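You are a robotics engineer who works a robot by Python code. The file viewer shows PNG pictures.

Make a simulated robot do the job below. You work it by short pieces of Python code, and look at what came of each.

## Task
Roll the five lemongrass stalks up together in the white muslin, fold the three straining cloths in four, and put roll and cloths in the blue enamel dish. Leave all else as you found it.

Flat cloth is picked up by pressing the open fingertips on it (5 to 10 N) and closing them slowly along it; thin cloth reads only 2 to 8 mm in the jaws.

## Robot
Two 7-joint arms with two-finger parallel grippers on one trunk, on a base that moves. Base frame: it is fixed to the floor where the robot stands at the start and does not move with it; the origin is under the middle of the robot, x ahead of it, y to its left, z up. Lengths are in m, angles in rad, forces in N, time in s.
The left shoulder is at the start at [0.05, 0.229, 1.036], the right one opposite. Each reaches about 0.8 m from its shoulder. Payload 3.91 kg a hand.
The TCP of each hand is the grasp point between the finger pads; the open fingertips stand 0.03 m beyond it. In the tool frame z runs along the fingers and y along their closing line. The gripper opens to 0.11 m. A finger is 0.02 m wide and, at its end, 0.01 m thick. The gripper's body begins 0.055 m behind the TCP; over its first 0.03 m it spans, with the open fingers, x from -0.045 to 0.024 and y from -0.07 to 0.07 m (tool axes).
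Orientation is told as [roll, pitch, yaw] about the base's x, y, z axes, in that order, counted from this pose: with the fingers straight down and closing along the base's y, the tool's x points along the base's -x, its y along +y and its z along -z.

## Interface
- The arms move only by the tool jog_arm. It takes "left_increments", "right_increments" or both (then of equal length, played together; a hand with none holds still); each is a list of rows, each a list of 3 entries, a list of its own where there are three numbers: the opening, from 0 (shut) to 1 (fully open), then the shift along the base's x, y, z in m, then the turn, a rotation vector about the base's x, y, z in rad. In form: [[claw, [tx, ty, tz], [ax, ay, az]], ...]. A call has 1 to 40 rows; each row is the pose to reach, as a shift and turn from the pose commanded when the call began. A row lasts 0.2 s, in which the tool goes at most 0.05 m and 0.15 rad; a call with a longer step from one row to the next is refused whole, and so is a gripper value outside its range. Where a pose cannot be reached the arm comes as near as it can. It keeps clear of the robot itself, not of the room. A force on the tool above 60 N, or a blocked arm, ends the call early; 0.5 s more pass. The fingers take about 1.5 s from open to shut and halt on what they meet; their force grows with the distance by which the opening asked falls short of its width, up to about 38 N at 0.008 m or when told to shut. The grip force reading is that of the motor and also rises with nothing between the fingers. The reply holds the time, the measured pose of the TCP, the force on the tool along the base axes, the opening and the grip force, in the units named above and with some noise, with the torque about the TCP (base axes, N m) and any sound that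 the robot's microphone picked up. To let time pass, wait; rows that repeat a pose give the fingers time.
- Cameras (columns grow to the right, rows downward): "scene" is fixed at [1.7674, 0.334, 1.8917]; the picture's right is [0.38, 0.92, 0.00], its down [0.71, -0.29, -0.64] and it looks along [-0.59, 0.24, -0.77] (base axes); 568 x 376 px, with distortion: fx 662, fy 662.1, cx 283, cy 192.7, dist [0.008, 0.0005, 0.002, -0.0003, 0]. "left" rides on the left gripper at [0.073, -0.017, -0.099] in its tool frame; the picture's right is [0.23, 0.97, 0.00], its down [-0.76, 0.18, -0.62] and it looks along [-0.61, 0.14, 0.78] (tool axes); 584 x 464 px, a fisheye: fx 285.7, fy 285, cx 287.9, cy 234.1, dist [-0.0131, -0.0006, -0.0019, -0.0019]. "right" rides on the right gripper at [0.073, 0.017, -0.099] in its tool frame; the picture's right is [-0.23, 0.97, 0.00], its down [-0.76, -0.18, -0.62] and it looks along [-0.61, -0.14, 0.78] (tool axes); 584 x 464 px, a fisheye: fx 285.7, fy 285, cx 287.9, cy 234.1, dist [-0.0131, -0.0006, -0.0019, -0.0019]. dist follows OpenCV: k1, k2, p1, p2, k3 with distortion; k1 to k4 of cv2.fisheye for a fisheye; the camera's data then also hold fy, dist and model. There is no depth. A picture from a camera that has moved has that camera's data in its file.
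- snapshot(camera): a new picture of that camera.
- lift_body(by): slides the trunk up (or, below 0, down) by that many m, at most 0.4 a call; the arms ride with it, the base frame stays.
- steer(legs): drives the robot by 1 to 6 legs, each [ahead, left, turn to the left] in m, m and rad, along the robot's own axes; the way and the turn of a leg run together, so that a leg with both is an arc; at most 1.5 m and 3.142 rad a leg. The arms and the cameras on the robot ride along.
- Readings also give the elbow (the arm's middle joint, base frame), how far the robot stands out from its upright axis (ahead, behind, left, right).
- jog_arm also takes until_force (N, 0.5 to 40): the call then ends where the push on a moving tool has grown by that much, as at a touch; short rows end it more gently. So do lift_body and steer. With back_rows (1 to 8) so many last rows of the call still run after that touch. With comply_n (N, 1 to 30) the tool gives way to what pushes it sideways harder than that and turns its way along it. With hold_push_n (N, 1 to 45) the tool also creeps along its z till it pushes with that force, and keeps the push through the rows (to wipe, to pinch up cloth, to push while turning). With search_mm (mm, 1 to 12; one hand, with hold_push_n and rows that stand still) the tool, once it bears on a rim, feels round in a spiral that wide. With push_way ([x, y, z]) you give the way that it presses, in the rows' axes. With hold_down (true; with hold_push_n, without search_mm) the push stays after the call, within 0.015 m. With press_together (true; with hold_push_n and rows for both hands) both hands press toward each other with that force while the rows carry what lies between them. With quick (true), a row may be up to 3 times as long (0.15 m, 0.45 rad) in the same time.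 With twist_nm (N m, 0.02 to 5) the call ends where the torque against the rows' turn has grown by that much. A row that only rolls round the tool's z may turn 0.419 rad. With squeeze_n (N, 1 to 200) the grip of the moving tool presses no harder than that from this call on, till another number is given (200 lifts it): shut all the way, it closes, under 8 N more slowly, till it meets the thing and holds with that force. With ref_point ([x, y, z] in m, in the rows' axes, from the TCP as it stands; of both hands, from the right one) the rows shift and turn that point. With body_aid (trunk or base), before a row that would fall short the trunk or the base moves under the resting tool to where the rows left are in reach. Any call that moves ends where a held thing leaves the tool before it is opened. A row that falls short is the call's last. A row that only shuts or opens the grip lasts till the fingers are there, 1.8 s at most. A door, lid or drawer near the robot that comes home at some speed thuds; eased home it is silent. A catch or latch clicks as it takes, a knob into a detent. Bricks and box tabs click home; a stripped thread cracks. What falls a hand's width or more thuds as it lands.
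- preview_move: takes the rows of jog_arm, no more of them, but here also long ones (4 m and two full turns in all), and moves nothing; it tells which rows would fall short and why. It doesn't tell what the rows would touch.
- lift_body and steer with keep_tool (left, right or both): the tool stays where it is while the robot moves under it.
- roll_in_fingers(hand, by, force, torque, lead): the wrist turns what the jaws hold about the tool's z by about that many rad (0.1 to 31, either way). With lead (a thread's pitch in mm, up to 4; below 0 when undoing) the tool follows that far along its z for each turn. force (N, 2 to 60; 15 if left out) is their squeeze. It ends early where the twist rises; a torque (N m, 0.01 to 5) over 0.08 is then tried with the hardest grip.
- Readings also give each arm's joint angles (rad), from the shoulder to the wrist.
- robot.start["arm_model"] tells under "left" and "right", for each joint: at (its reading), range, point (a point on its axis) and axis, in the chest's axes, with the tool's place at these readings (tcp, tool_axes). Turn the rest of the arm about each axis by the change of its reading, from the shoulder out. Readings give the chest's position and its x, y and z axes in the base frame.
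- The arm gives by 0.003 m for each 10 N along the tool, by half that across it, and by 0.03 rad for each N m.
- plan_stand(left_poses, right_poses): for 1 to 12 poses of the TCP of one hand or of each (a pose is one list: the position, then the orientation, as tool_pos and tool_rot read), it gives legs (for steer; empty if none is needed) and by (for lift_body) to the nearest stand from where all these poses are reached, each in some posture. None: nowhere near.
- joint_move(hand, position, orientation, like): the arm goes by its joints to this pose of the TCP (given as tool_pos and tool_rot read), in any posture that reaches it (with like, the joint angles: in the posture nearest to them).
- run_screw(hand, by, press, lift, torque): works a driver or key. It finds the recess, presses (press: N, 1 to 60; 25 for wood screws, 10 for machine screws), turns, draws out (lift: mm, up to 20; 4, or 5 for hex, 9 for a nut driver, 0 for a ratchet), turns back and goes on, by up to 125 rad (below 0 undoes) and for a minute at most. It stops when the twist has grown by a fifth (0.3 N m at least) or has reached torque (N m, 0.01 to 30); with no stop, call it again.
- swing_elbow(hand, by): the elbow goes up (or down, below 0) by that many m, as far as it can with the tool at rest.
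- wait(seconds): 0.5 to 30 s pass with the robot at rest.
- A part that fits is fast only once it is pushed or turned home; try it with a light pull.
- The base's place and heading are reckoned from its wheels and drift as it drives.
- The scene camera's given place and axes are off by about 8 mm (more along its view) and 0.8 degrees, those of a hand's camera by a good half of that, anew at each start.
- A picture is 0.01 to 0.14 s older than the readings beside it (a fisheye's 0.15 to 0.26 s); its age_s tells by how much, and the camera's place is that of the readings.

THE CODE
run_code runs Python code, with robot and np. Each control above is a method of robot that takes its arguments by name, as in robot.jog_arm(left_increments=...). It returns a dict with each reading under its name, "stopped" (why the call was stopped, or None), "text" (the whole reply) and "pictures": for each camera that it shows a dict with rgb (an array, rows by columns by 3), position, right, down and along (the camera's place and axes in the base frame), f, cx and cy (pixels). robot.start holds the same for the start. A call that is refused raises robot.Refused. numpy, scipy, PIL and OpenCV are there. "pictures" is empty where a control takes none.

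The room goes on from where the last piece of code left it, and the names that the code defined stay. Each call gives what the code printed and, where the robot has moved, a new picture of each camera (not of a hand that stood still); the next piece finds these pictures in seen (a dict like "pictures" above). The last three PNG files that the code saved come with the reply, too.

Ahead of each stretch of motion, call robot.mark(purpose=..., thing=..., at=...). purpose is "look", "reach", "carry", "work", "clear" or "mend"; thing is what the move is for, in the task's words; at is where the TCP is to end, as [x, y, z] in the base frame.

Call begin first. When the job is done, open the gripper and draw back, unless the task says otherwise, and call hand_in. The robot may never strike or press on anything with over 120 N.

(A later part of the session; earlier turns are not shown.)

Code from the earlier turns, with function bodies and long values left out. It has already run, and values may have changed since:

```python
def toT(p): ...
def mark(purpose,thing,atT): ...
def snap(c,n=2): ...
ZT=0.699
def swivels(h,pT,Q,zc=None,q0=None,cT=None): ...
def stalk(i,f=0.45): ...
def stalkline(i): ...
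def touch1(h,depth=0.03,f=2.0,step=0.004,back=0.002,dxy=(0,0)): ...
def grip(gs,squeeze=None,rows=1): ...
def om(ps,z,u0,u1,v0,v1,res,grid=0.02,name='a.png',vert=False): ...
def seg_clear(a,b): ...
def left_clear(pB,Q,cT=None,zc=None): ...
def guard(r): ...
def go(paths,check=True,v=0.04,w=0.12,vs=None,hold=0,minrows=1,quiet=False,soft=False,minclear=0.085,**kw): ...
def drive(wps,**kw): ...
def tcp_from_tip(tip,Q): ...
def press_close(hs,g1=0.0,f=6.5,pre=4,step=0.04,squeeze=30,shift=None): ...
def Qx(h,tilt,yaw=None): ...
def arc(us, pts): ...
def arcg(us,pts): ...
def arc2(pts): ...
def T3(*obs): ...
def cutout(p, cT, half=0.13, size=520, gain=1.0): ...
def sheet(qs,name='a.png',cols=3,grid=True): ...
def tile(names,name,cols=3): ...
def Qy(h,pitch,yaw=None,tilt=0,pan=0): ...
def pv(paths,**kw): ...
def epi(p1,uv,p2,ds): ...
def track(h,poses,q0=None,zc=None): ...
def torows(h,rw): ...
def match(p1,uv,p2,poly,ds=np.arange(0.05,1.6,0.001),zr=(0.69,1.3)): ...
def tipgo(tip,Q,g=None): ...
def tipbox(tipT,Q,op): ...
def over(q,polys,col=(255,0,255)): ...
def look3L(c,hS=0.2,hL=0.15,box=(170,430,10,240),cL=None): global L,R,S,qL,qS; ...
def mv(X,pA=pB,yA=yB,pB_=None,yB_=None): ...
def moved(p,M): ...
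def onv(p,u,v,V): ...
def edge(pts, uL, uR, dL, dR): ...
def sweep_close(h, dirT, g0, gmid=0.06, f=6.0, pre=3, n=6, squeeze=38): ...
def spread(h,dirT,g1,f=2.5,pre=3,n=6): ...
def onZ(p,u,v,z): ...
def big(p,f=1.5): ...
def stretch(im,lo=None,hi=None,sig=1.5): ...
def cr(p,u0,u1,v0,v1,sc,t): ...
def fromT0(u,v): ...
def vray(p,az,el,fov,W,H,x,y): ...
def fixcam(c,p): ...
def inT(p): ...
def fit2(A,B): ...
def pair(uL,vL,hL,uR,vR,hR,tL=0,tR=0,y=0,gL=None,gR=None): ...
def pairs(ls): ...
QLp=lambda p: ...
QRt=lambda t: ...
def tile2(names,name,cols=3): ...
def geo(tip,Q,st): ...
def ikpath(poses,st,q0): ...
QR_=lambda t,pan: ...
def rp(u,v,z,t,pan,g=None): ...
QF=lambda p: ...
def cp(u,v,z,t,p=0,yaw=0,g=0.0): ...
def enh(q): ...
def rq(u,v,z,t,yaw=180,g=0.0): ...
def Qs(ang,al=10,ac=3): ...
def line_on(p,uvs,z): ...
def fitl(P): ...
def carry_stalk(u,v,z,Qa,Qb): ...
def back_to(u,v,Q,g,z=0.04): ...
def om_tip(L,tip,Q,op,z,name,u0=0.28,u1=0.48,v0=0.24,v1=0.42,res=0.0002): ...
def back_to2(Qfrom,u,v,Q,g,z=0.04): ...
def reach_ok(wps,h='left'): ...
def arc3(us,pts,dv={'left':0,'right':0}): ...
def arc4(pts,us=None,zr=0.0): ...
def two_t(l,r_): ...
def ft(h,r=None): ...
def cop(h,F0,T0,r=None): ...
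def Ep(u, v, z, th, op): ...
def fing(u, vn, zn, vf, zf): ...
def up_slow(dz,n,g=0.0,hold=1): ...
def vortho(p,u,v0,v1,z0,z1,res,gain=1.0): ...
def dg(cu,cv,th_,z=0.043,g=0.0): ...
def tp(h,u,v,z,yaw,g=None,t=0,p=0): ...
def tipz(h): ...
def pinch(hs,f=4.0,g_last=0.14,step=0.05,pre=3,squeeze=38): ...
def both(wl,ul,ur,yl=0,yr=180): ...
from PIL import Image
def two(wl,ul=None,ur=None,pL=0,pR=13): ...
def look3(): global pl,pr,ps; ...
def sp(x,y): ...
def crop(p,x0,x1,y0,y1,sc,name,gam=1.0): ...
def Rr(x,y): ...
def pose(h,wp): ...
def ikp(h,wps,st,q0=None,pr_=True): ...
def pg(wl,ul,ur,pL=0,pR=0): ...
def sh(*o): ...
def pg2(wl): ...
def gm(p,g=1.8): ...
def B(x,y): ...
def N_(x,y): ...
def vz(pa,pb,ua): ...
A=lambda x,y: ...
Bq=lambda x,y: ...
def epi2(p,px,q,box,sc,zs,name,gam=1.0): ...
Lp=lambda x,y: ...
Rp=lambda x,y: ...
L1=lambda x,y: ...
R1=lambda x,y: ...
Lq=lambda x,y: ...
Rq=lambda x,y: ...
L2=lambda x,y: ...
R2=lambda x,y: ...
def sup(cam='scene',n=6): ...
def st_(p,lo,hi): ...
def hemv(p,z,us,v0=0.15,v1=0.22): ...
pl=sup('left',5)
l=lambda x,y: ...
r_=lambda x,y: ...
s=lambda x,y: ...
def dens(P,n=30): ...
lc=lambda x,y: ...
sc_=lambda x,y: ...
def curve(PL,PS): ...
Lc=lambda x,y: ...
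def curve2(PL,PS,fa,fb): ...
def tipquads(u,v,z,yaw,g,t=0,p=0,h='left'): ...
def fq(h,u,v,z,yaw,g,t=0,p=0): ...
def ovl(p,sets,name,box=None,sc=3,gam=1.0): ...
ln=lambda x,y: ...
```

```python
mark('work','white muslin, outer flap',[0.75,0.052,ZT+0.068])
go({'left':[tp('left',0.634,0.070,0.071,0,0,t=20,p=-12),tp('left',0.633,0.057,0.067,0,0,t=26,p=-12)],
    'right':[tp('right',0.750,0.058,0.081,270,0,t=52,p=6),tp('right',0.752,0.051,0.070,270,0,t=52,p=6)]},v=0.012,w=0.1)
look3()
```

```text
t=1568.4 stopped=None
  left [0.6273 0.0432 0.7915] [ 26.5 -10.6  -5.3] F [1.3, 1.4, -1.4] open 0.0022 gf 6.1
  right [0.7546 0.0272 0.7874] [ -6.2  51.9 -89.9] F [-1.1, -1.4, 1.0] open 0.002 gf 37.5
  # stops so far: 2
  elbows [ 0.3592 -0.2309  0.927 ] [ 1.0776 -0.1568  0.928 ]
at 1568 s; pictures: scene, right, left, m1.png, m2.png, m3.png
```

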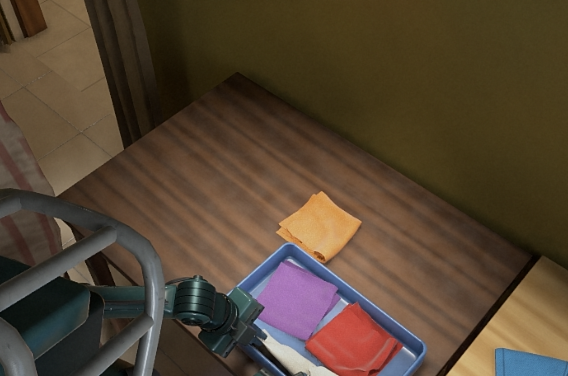

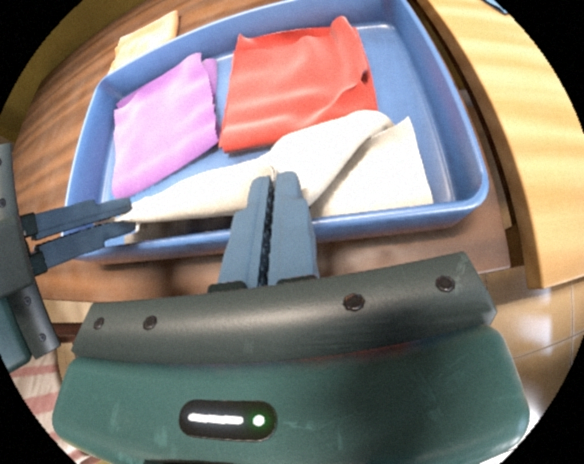

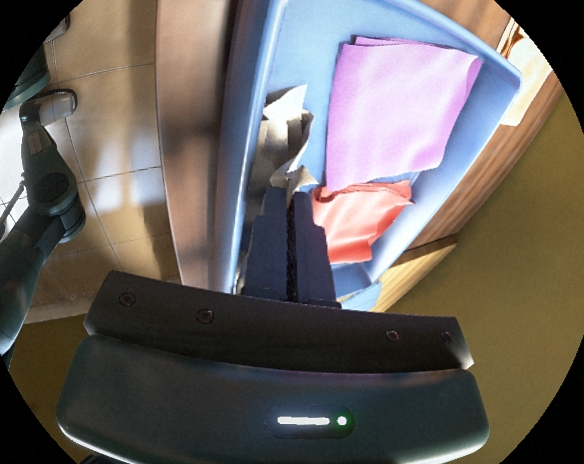

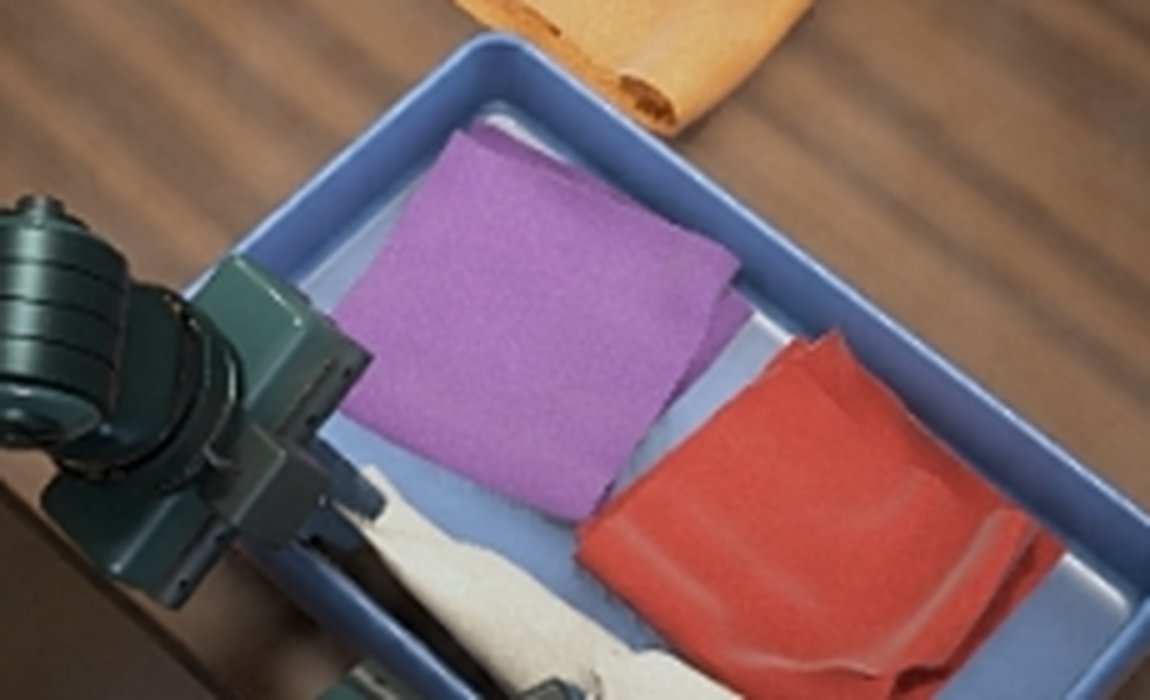

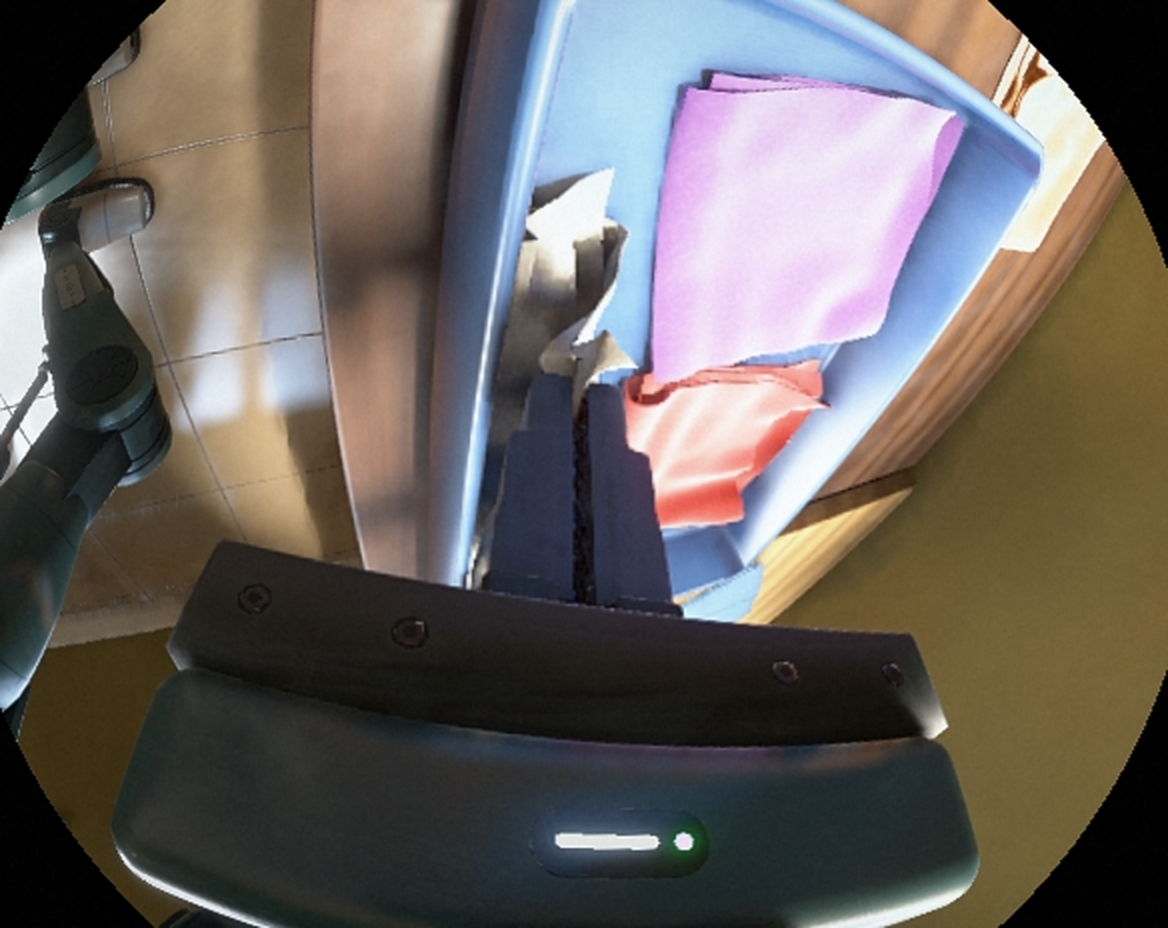

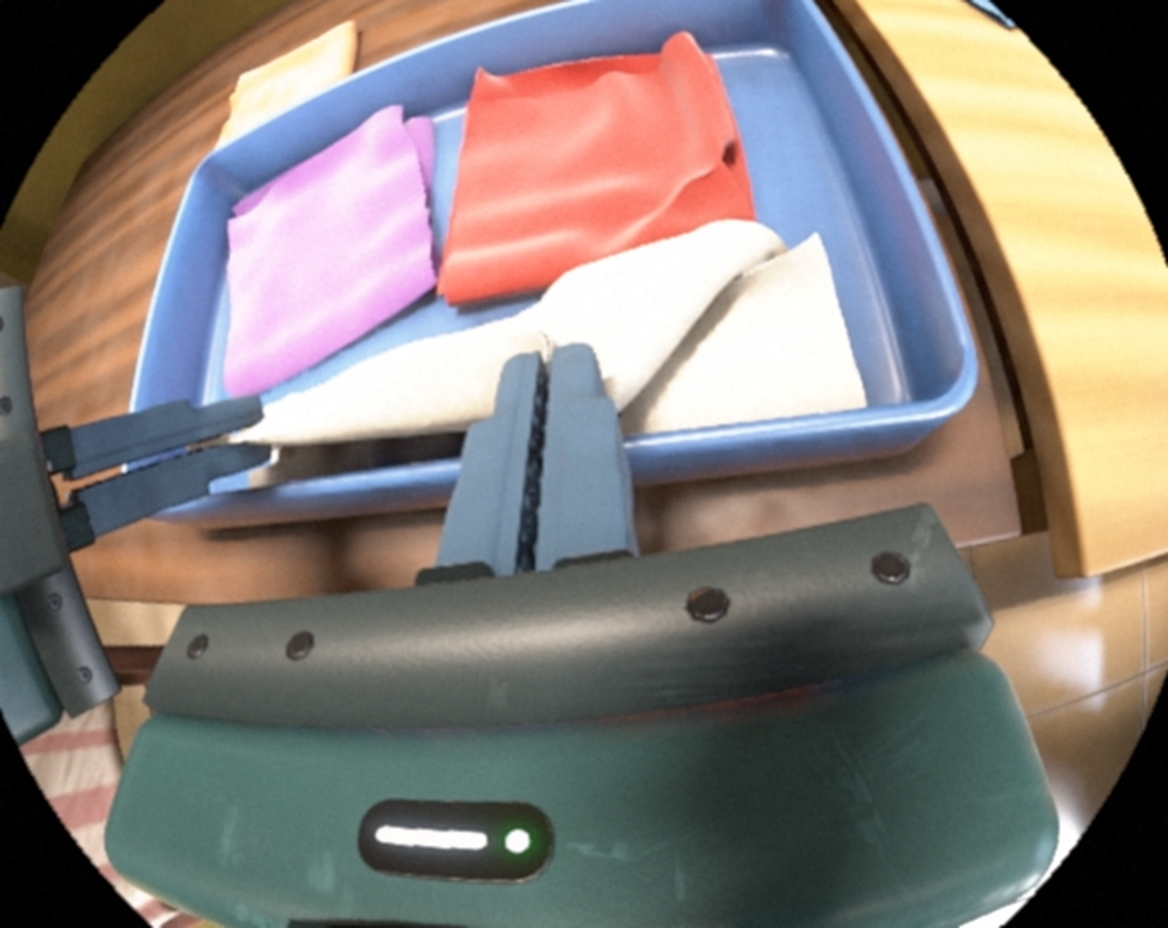

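```python
mark('reach','white muslin, right corner of the outer flap',[0.80,0.10,ZT+0.10])
go({'right':[tp('right',0.749,0.051,0.069,270,0,t=52,p=6)]},quiet=True)
grip({'right':0.13},squeeze=200)
go({'right':[tp('right',0.752,0.040,0.090,270,0.15,t=48,p=6),tp('right',0.775,0.06,0.105,270,0.22,t=30,p=6),tp('right',0.795,0.095,0.095,270,0.3,t=5,p=6)]},v=0.025,w=0.12)
look3()
```

```text
t=1569.5 stopped=None
  right [0.7521 0.0275 0.7863] [ -5.7  52.2 -89.9] F [1.0, 0.1, 0.5] open 0.014 gf 0.0
  # stops so far: 2
t=1571.9 stopped=None
  right [0.7987 0.0926 0.8237] [ -6.1   4.7 -90.3] F [0.7, 0.0, 0.3] open 0.0319 gf 0.0
  # stops so far: 2
  elbows [ 0.3592 -0.2309  0.927 ] [ 1.0726 -0.0901  0.981 ]
at 1572 s; pictures: scene, right, m1.png, m2.png, m3.png
```

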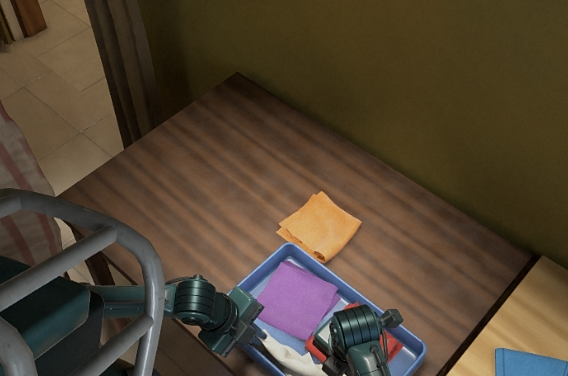

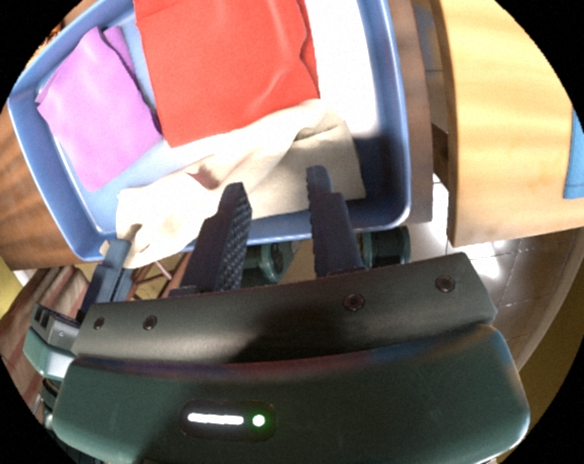

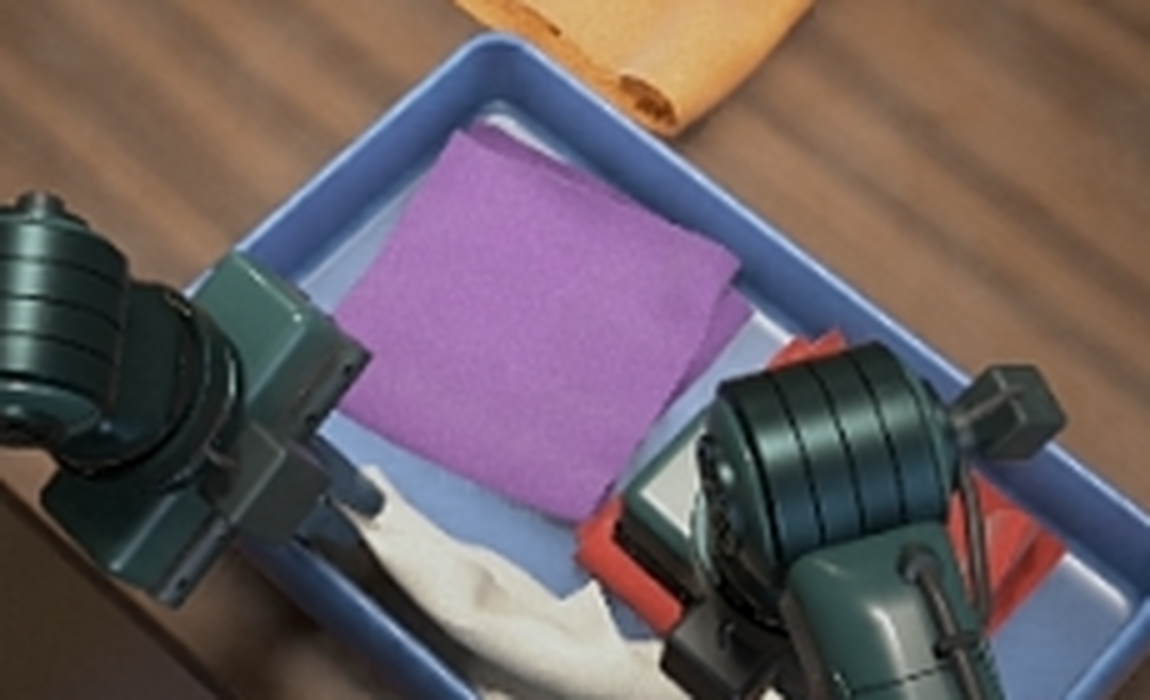

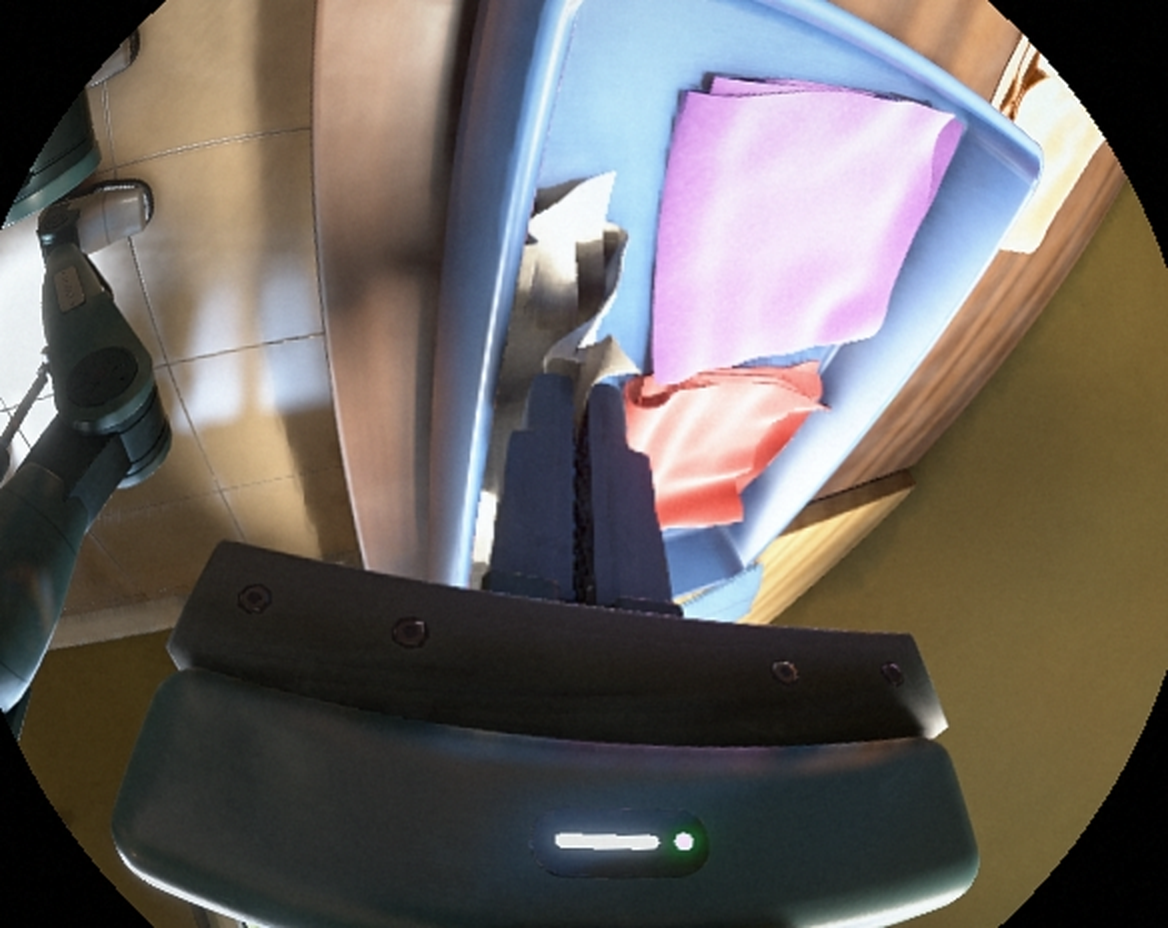

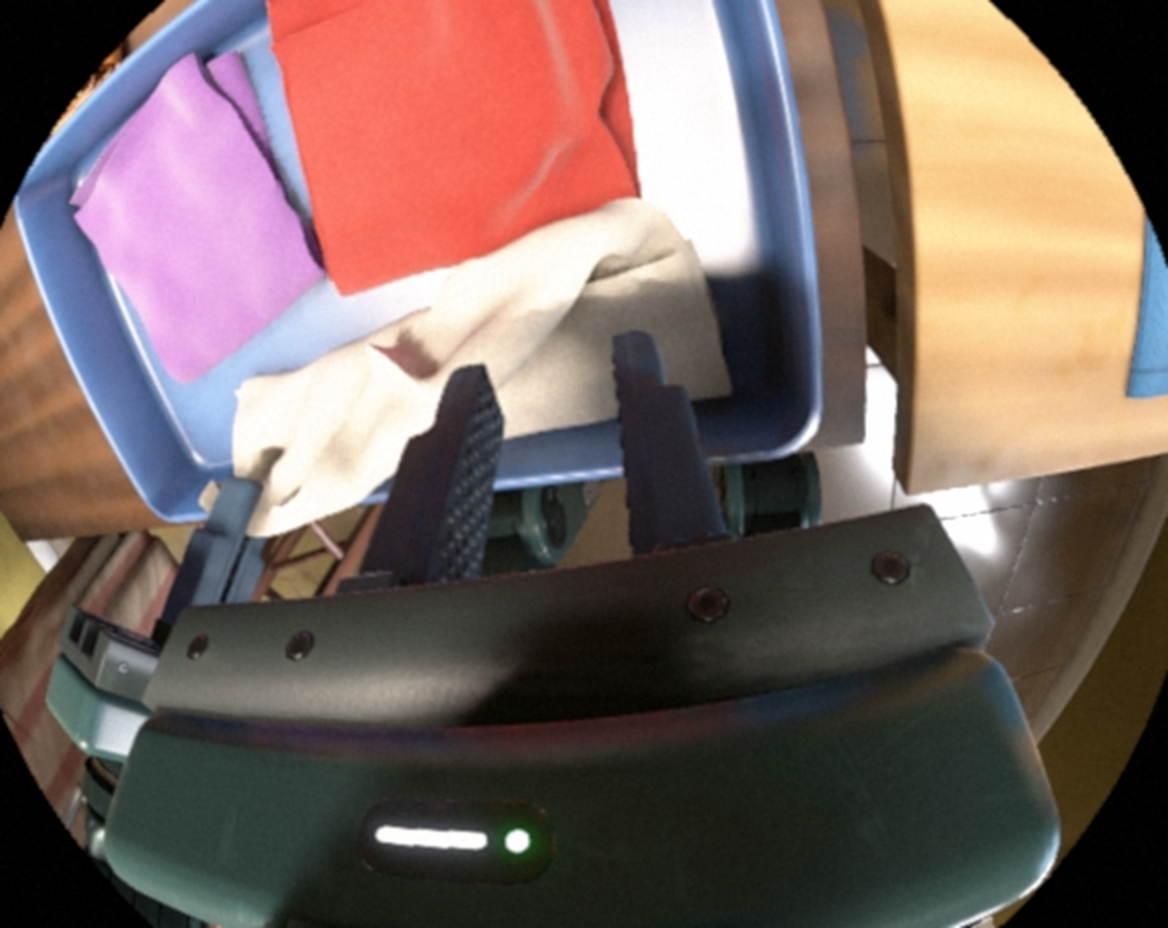

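```python
R1=sup('right',8);S1=sup('scene',8);L1=sup('left',6)
crop(st_(R1,110,255),100,380,80,280,4,'a.png',1.6)
crop(st_(R1,130,255),170,350,85,215,7,'b.png',1.8)
crop(st_(S1,40,230),245,350,315,376,11,'c.png',1.5)
```

```text
at 1572 s; pictures: a.png, b.png, c.png
```

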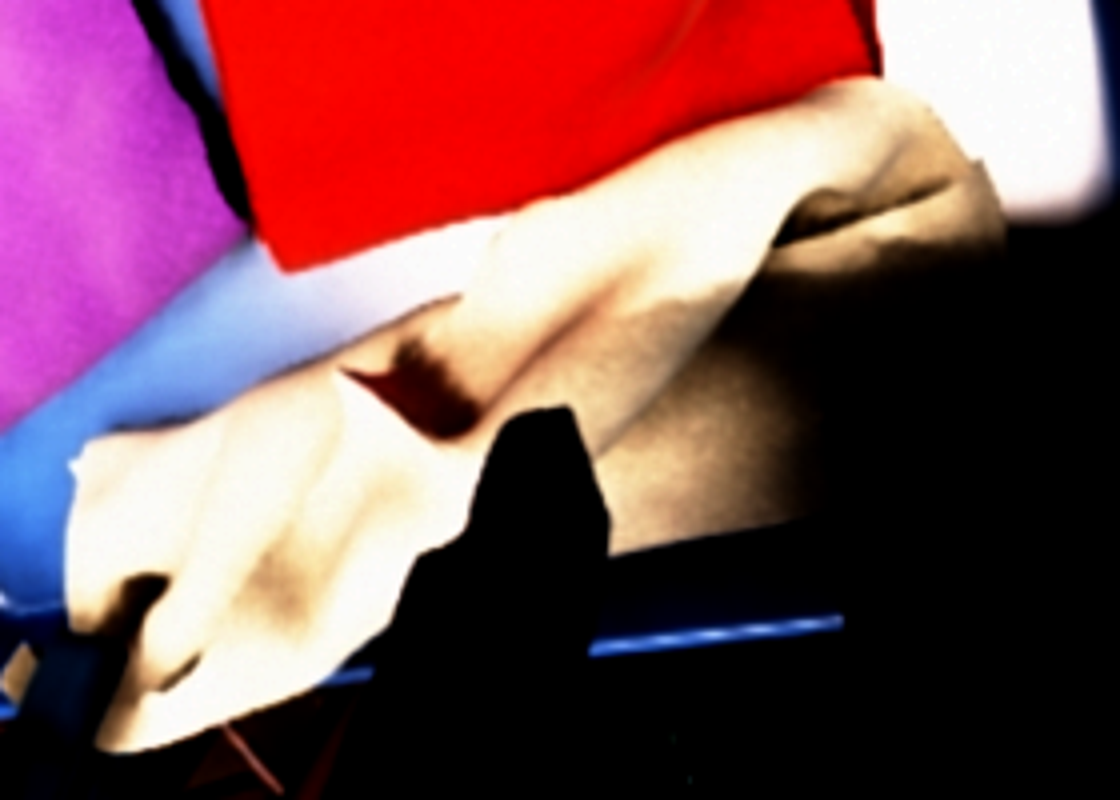

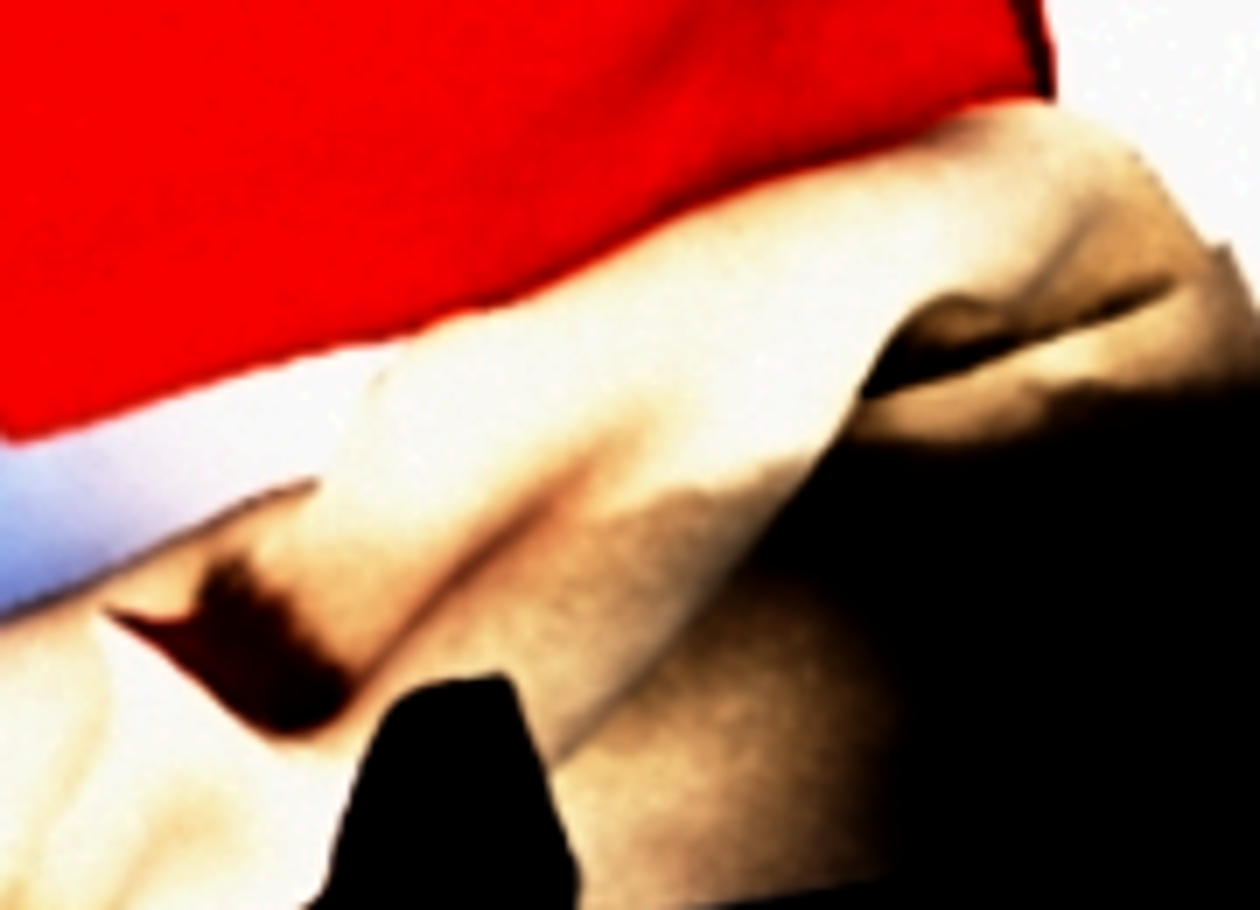

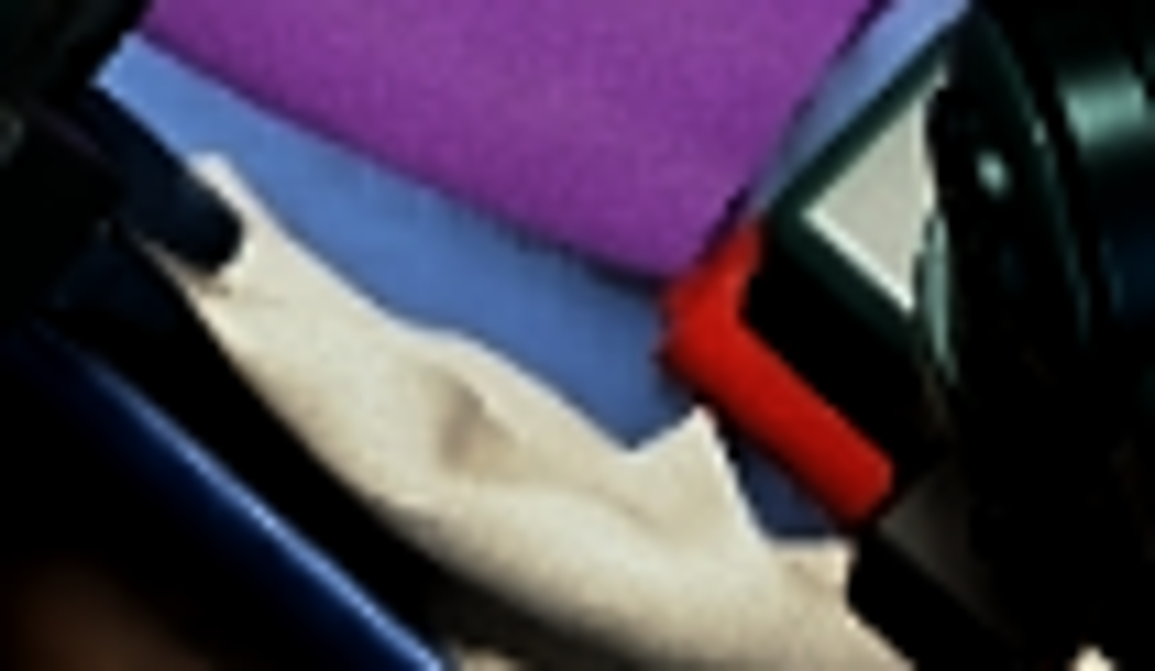

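```python
import cv2
def supf(cam,n=10):
    pp=[snap(cam) for _ in range(n)]; q=dict(pp[-1]); q['f32']=np.mean([p['rgb'].astype(np.float32) for p in pp],0); q['rgb']=q['f32'].round().astype(np.uint8); return q
def hp(p,box,sc,name,sig=6,k=6,ch=None):
    x0,x1,y0,y1=box; a=p.get('f32',p['rgb'].astype(np.float32))
    g=a.mean(2) if ch is None else a[...,ch]
    m=((a.min(2)>60)&(a[...,0]>=a[...,2]-5)&(a[...,1]>0.7*a[...,0])).astype(np.float32)
    b=cv2.GaussianBlur(g*m,(0,0),sig)/(cv2.GaussianBlur(m,(0,0),sig)+1e-3)
    o=np.clip(140+k*(g-b),0,255)
    out=np.where(m[...,None]>0,o[...,None],a*0.6).astype(np.uint8)
    Image.fromarray(out[y0:y1,x0:x1]).resize(((x1-x0)*sc,(y1-y0)*sc),Image.BICUBIC).save(name)
R1=supf('right',16)
hp(R1,(110,380,85,275),4,'a.png',4,9)
crop(R1,110,380,85,275,4,'b.png',2.2)
b1=lambda x,y:(R1,170+x/7-0.43,85+y/7-0.43); s1=lambda x,y:(S1,245+x/11-0.45,315+y/11-0.45)
print(sh(b1(105,608),s1(700,410)))
```

```text
(array([0.7192, 0.1025]), 0.0509, array([0.001, 0.001]))
at 1572 s; pictures: a.png, b.png
```

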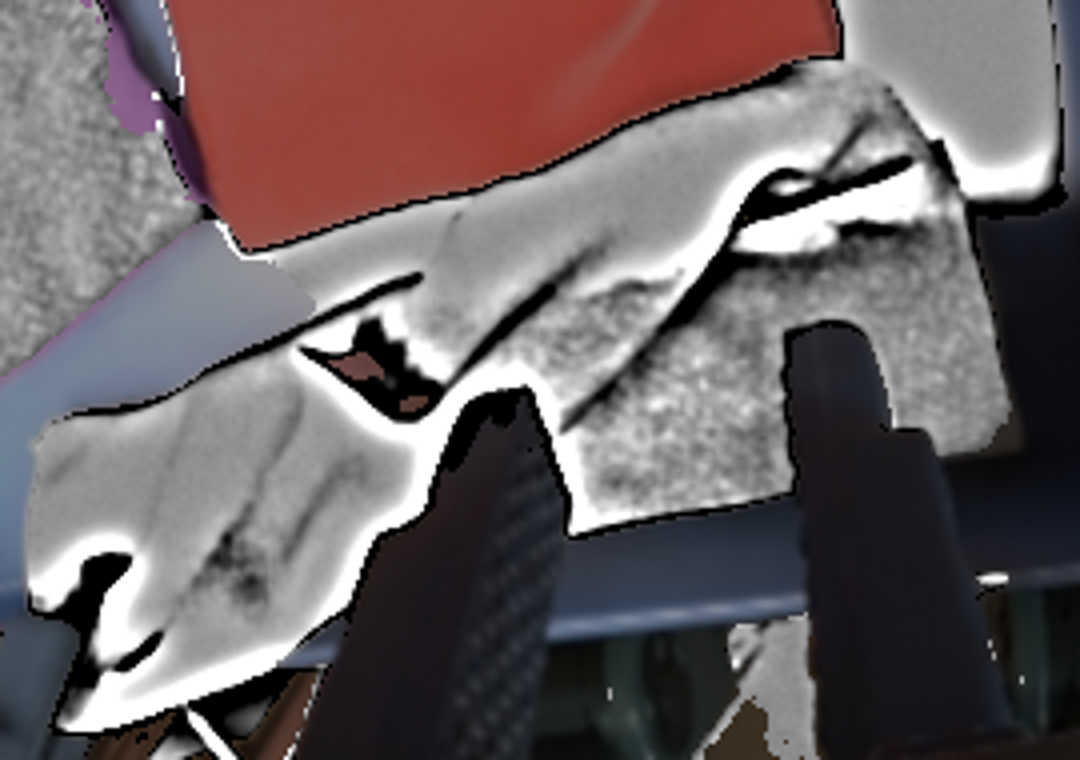

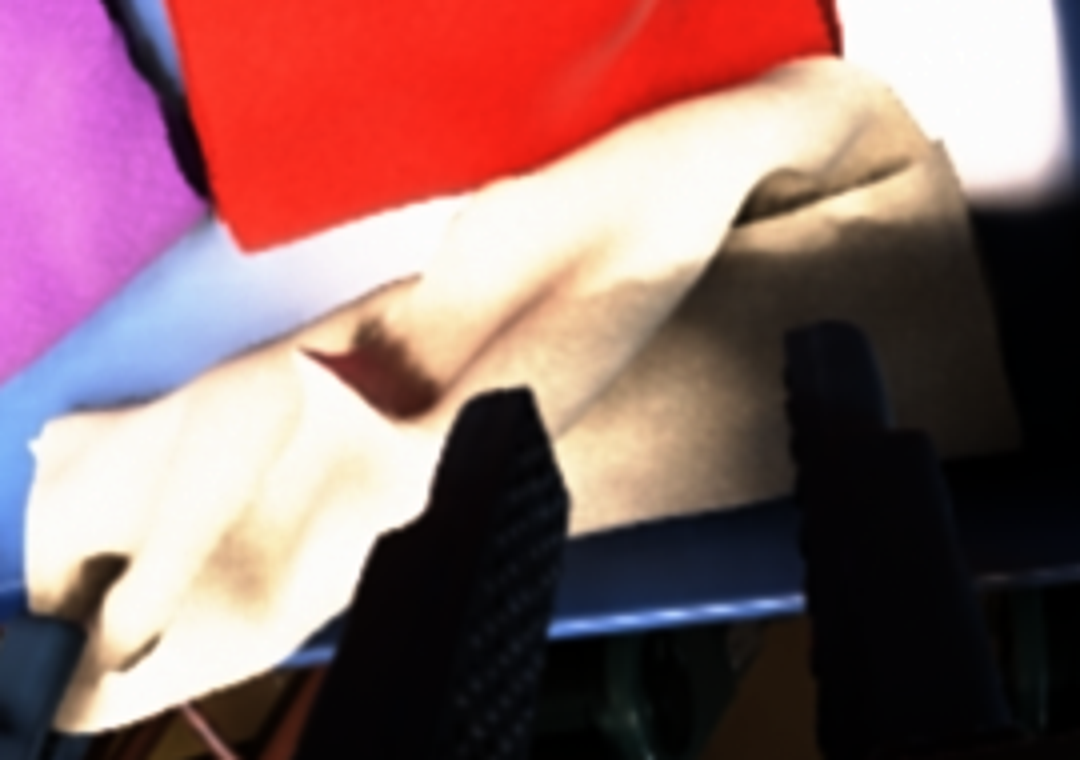

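```python
mark('reach','white muslin, right corner of the outer flap',[0.785,0.115,ZT+0.085])
go({'right':[tp('right',0.785,0.115,0.085,205,0.3,t=0,p=6)]},v=0.025,w=0.13)
look3()
R2=supf('right',16)
```

```text
t=1574.4 stopped=None
  right [0.7879 0.1142 0.8136] [  -2.5   -5.3 -155. ] F [0.6, 0.3, -0.1] open 0.0319 gf 0.0
  # stops so far: 2
  elbows [ 0.3592 -0.2309  0.927 ] [ 1.0245 -0.0973  0.9591]
at 1574 s; pictures: scene, right, m1.png, m2.png, m3.png
```

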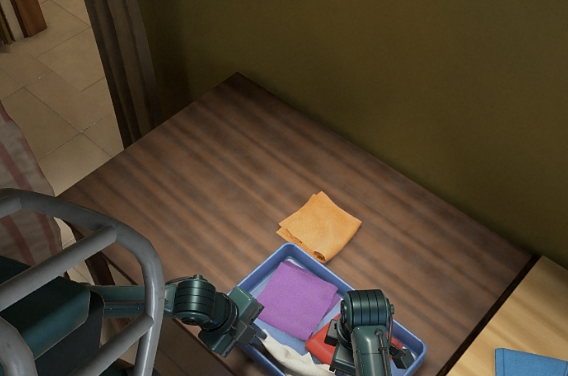

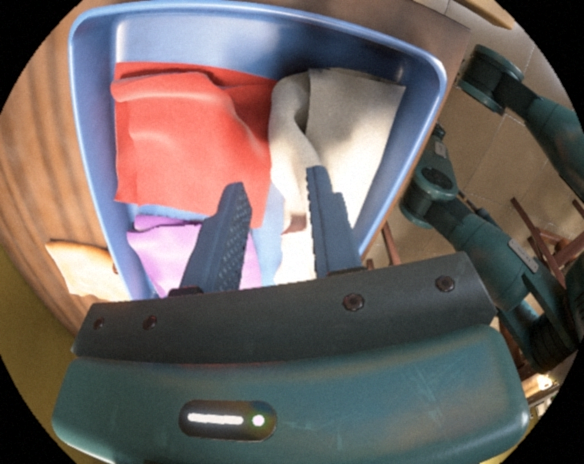

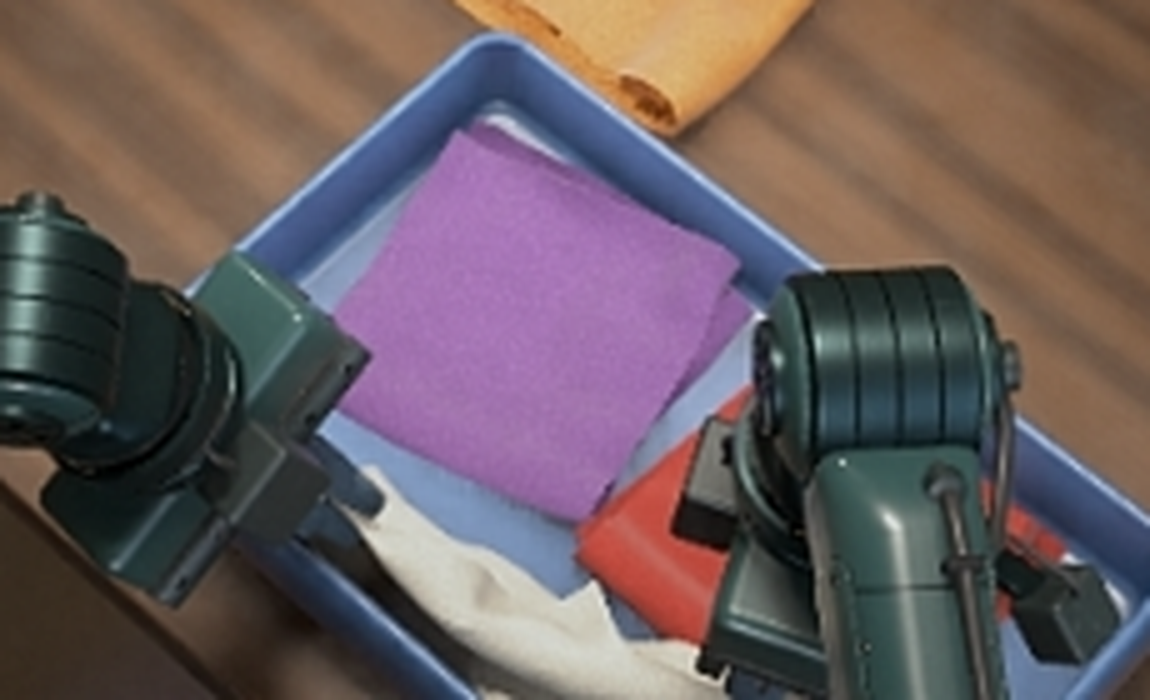

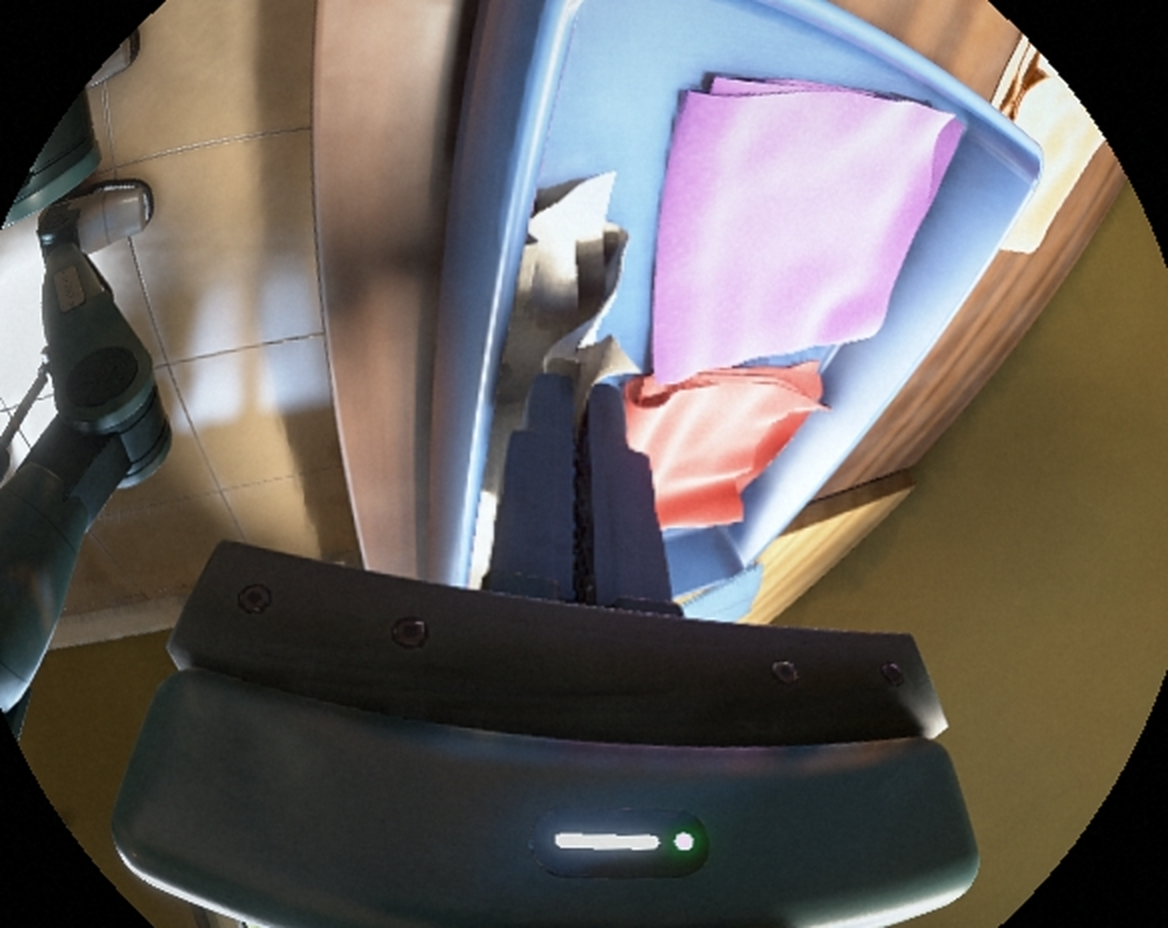

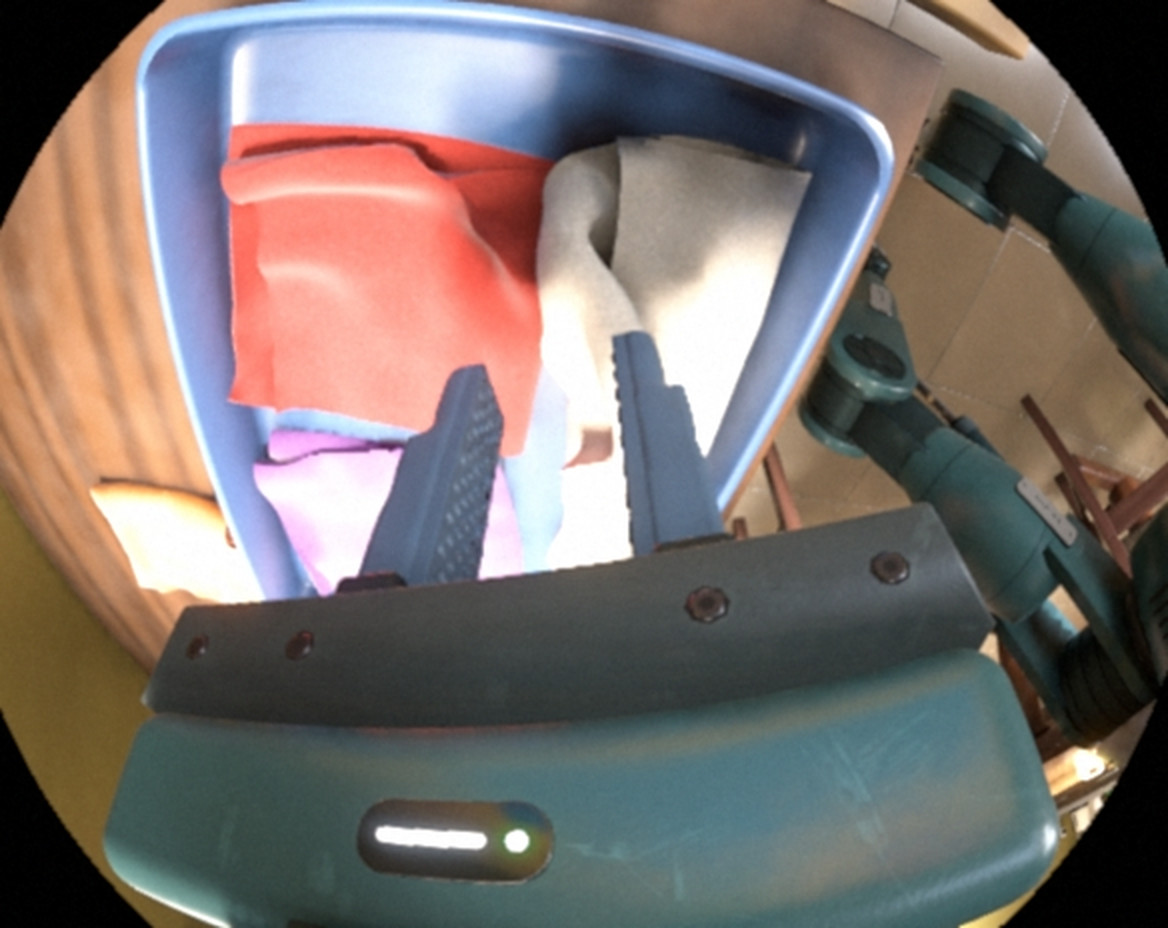

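```python
crop(R2,240,420,55,290,5,'a.png',2.0)
hp(R2,(240,420,55,290),5,'b.png',5,8)
S2=supf('scene',12)
crop(st_(S2,40,230),245,350,315,376,11,'c.png',1.5)
```

```text
at 1574 s; pictures: a.png, b.png, c.png
```

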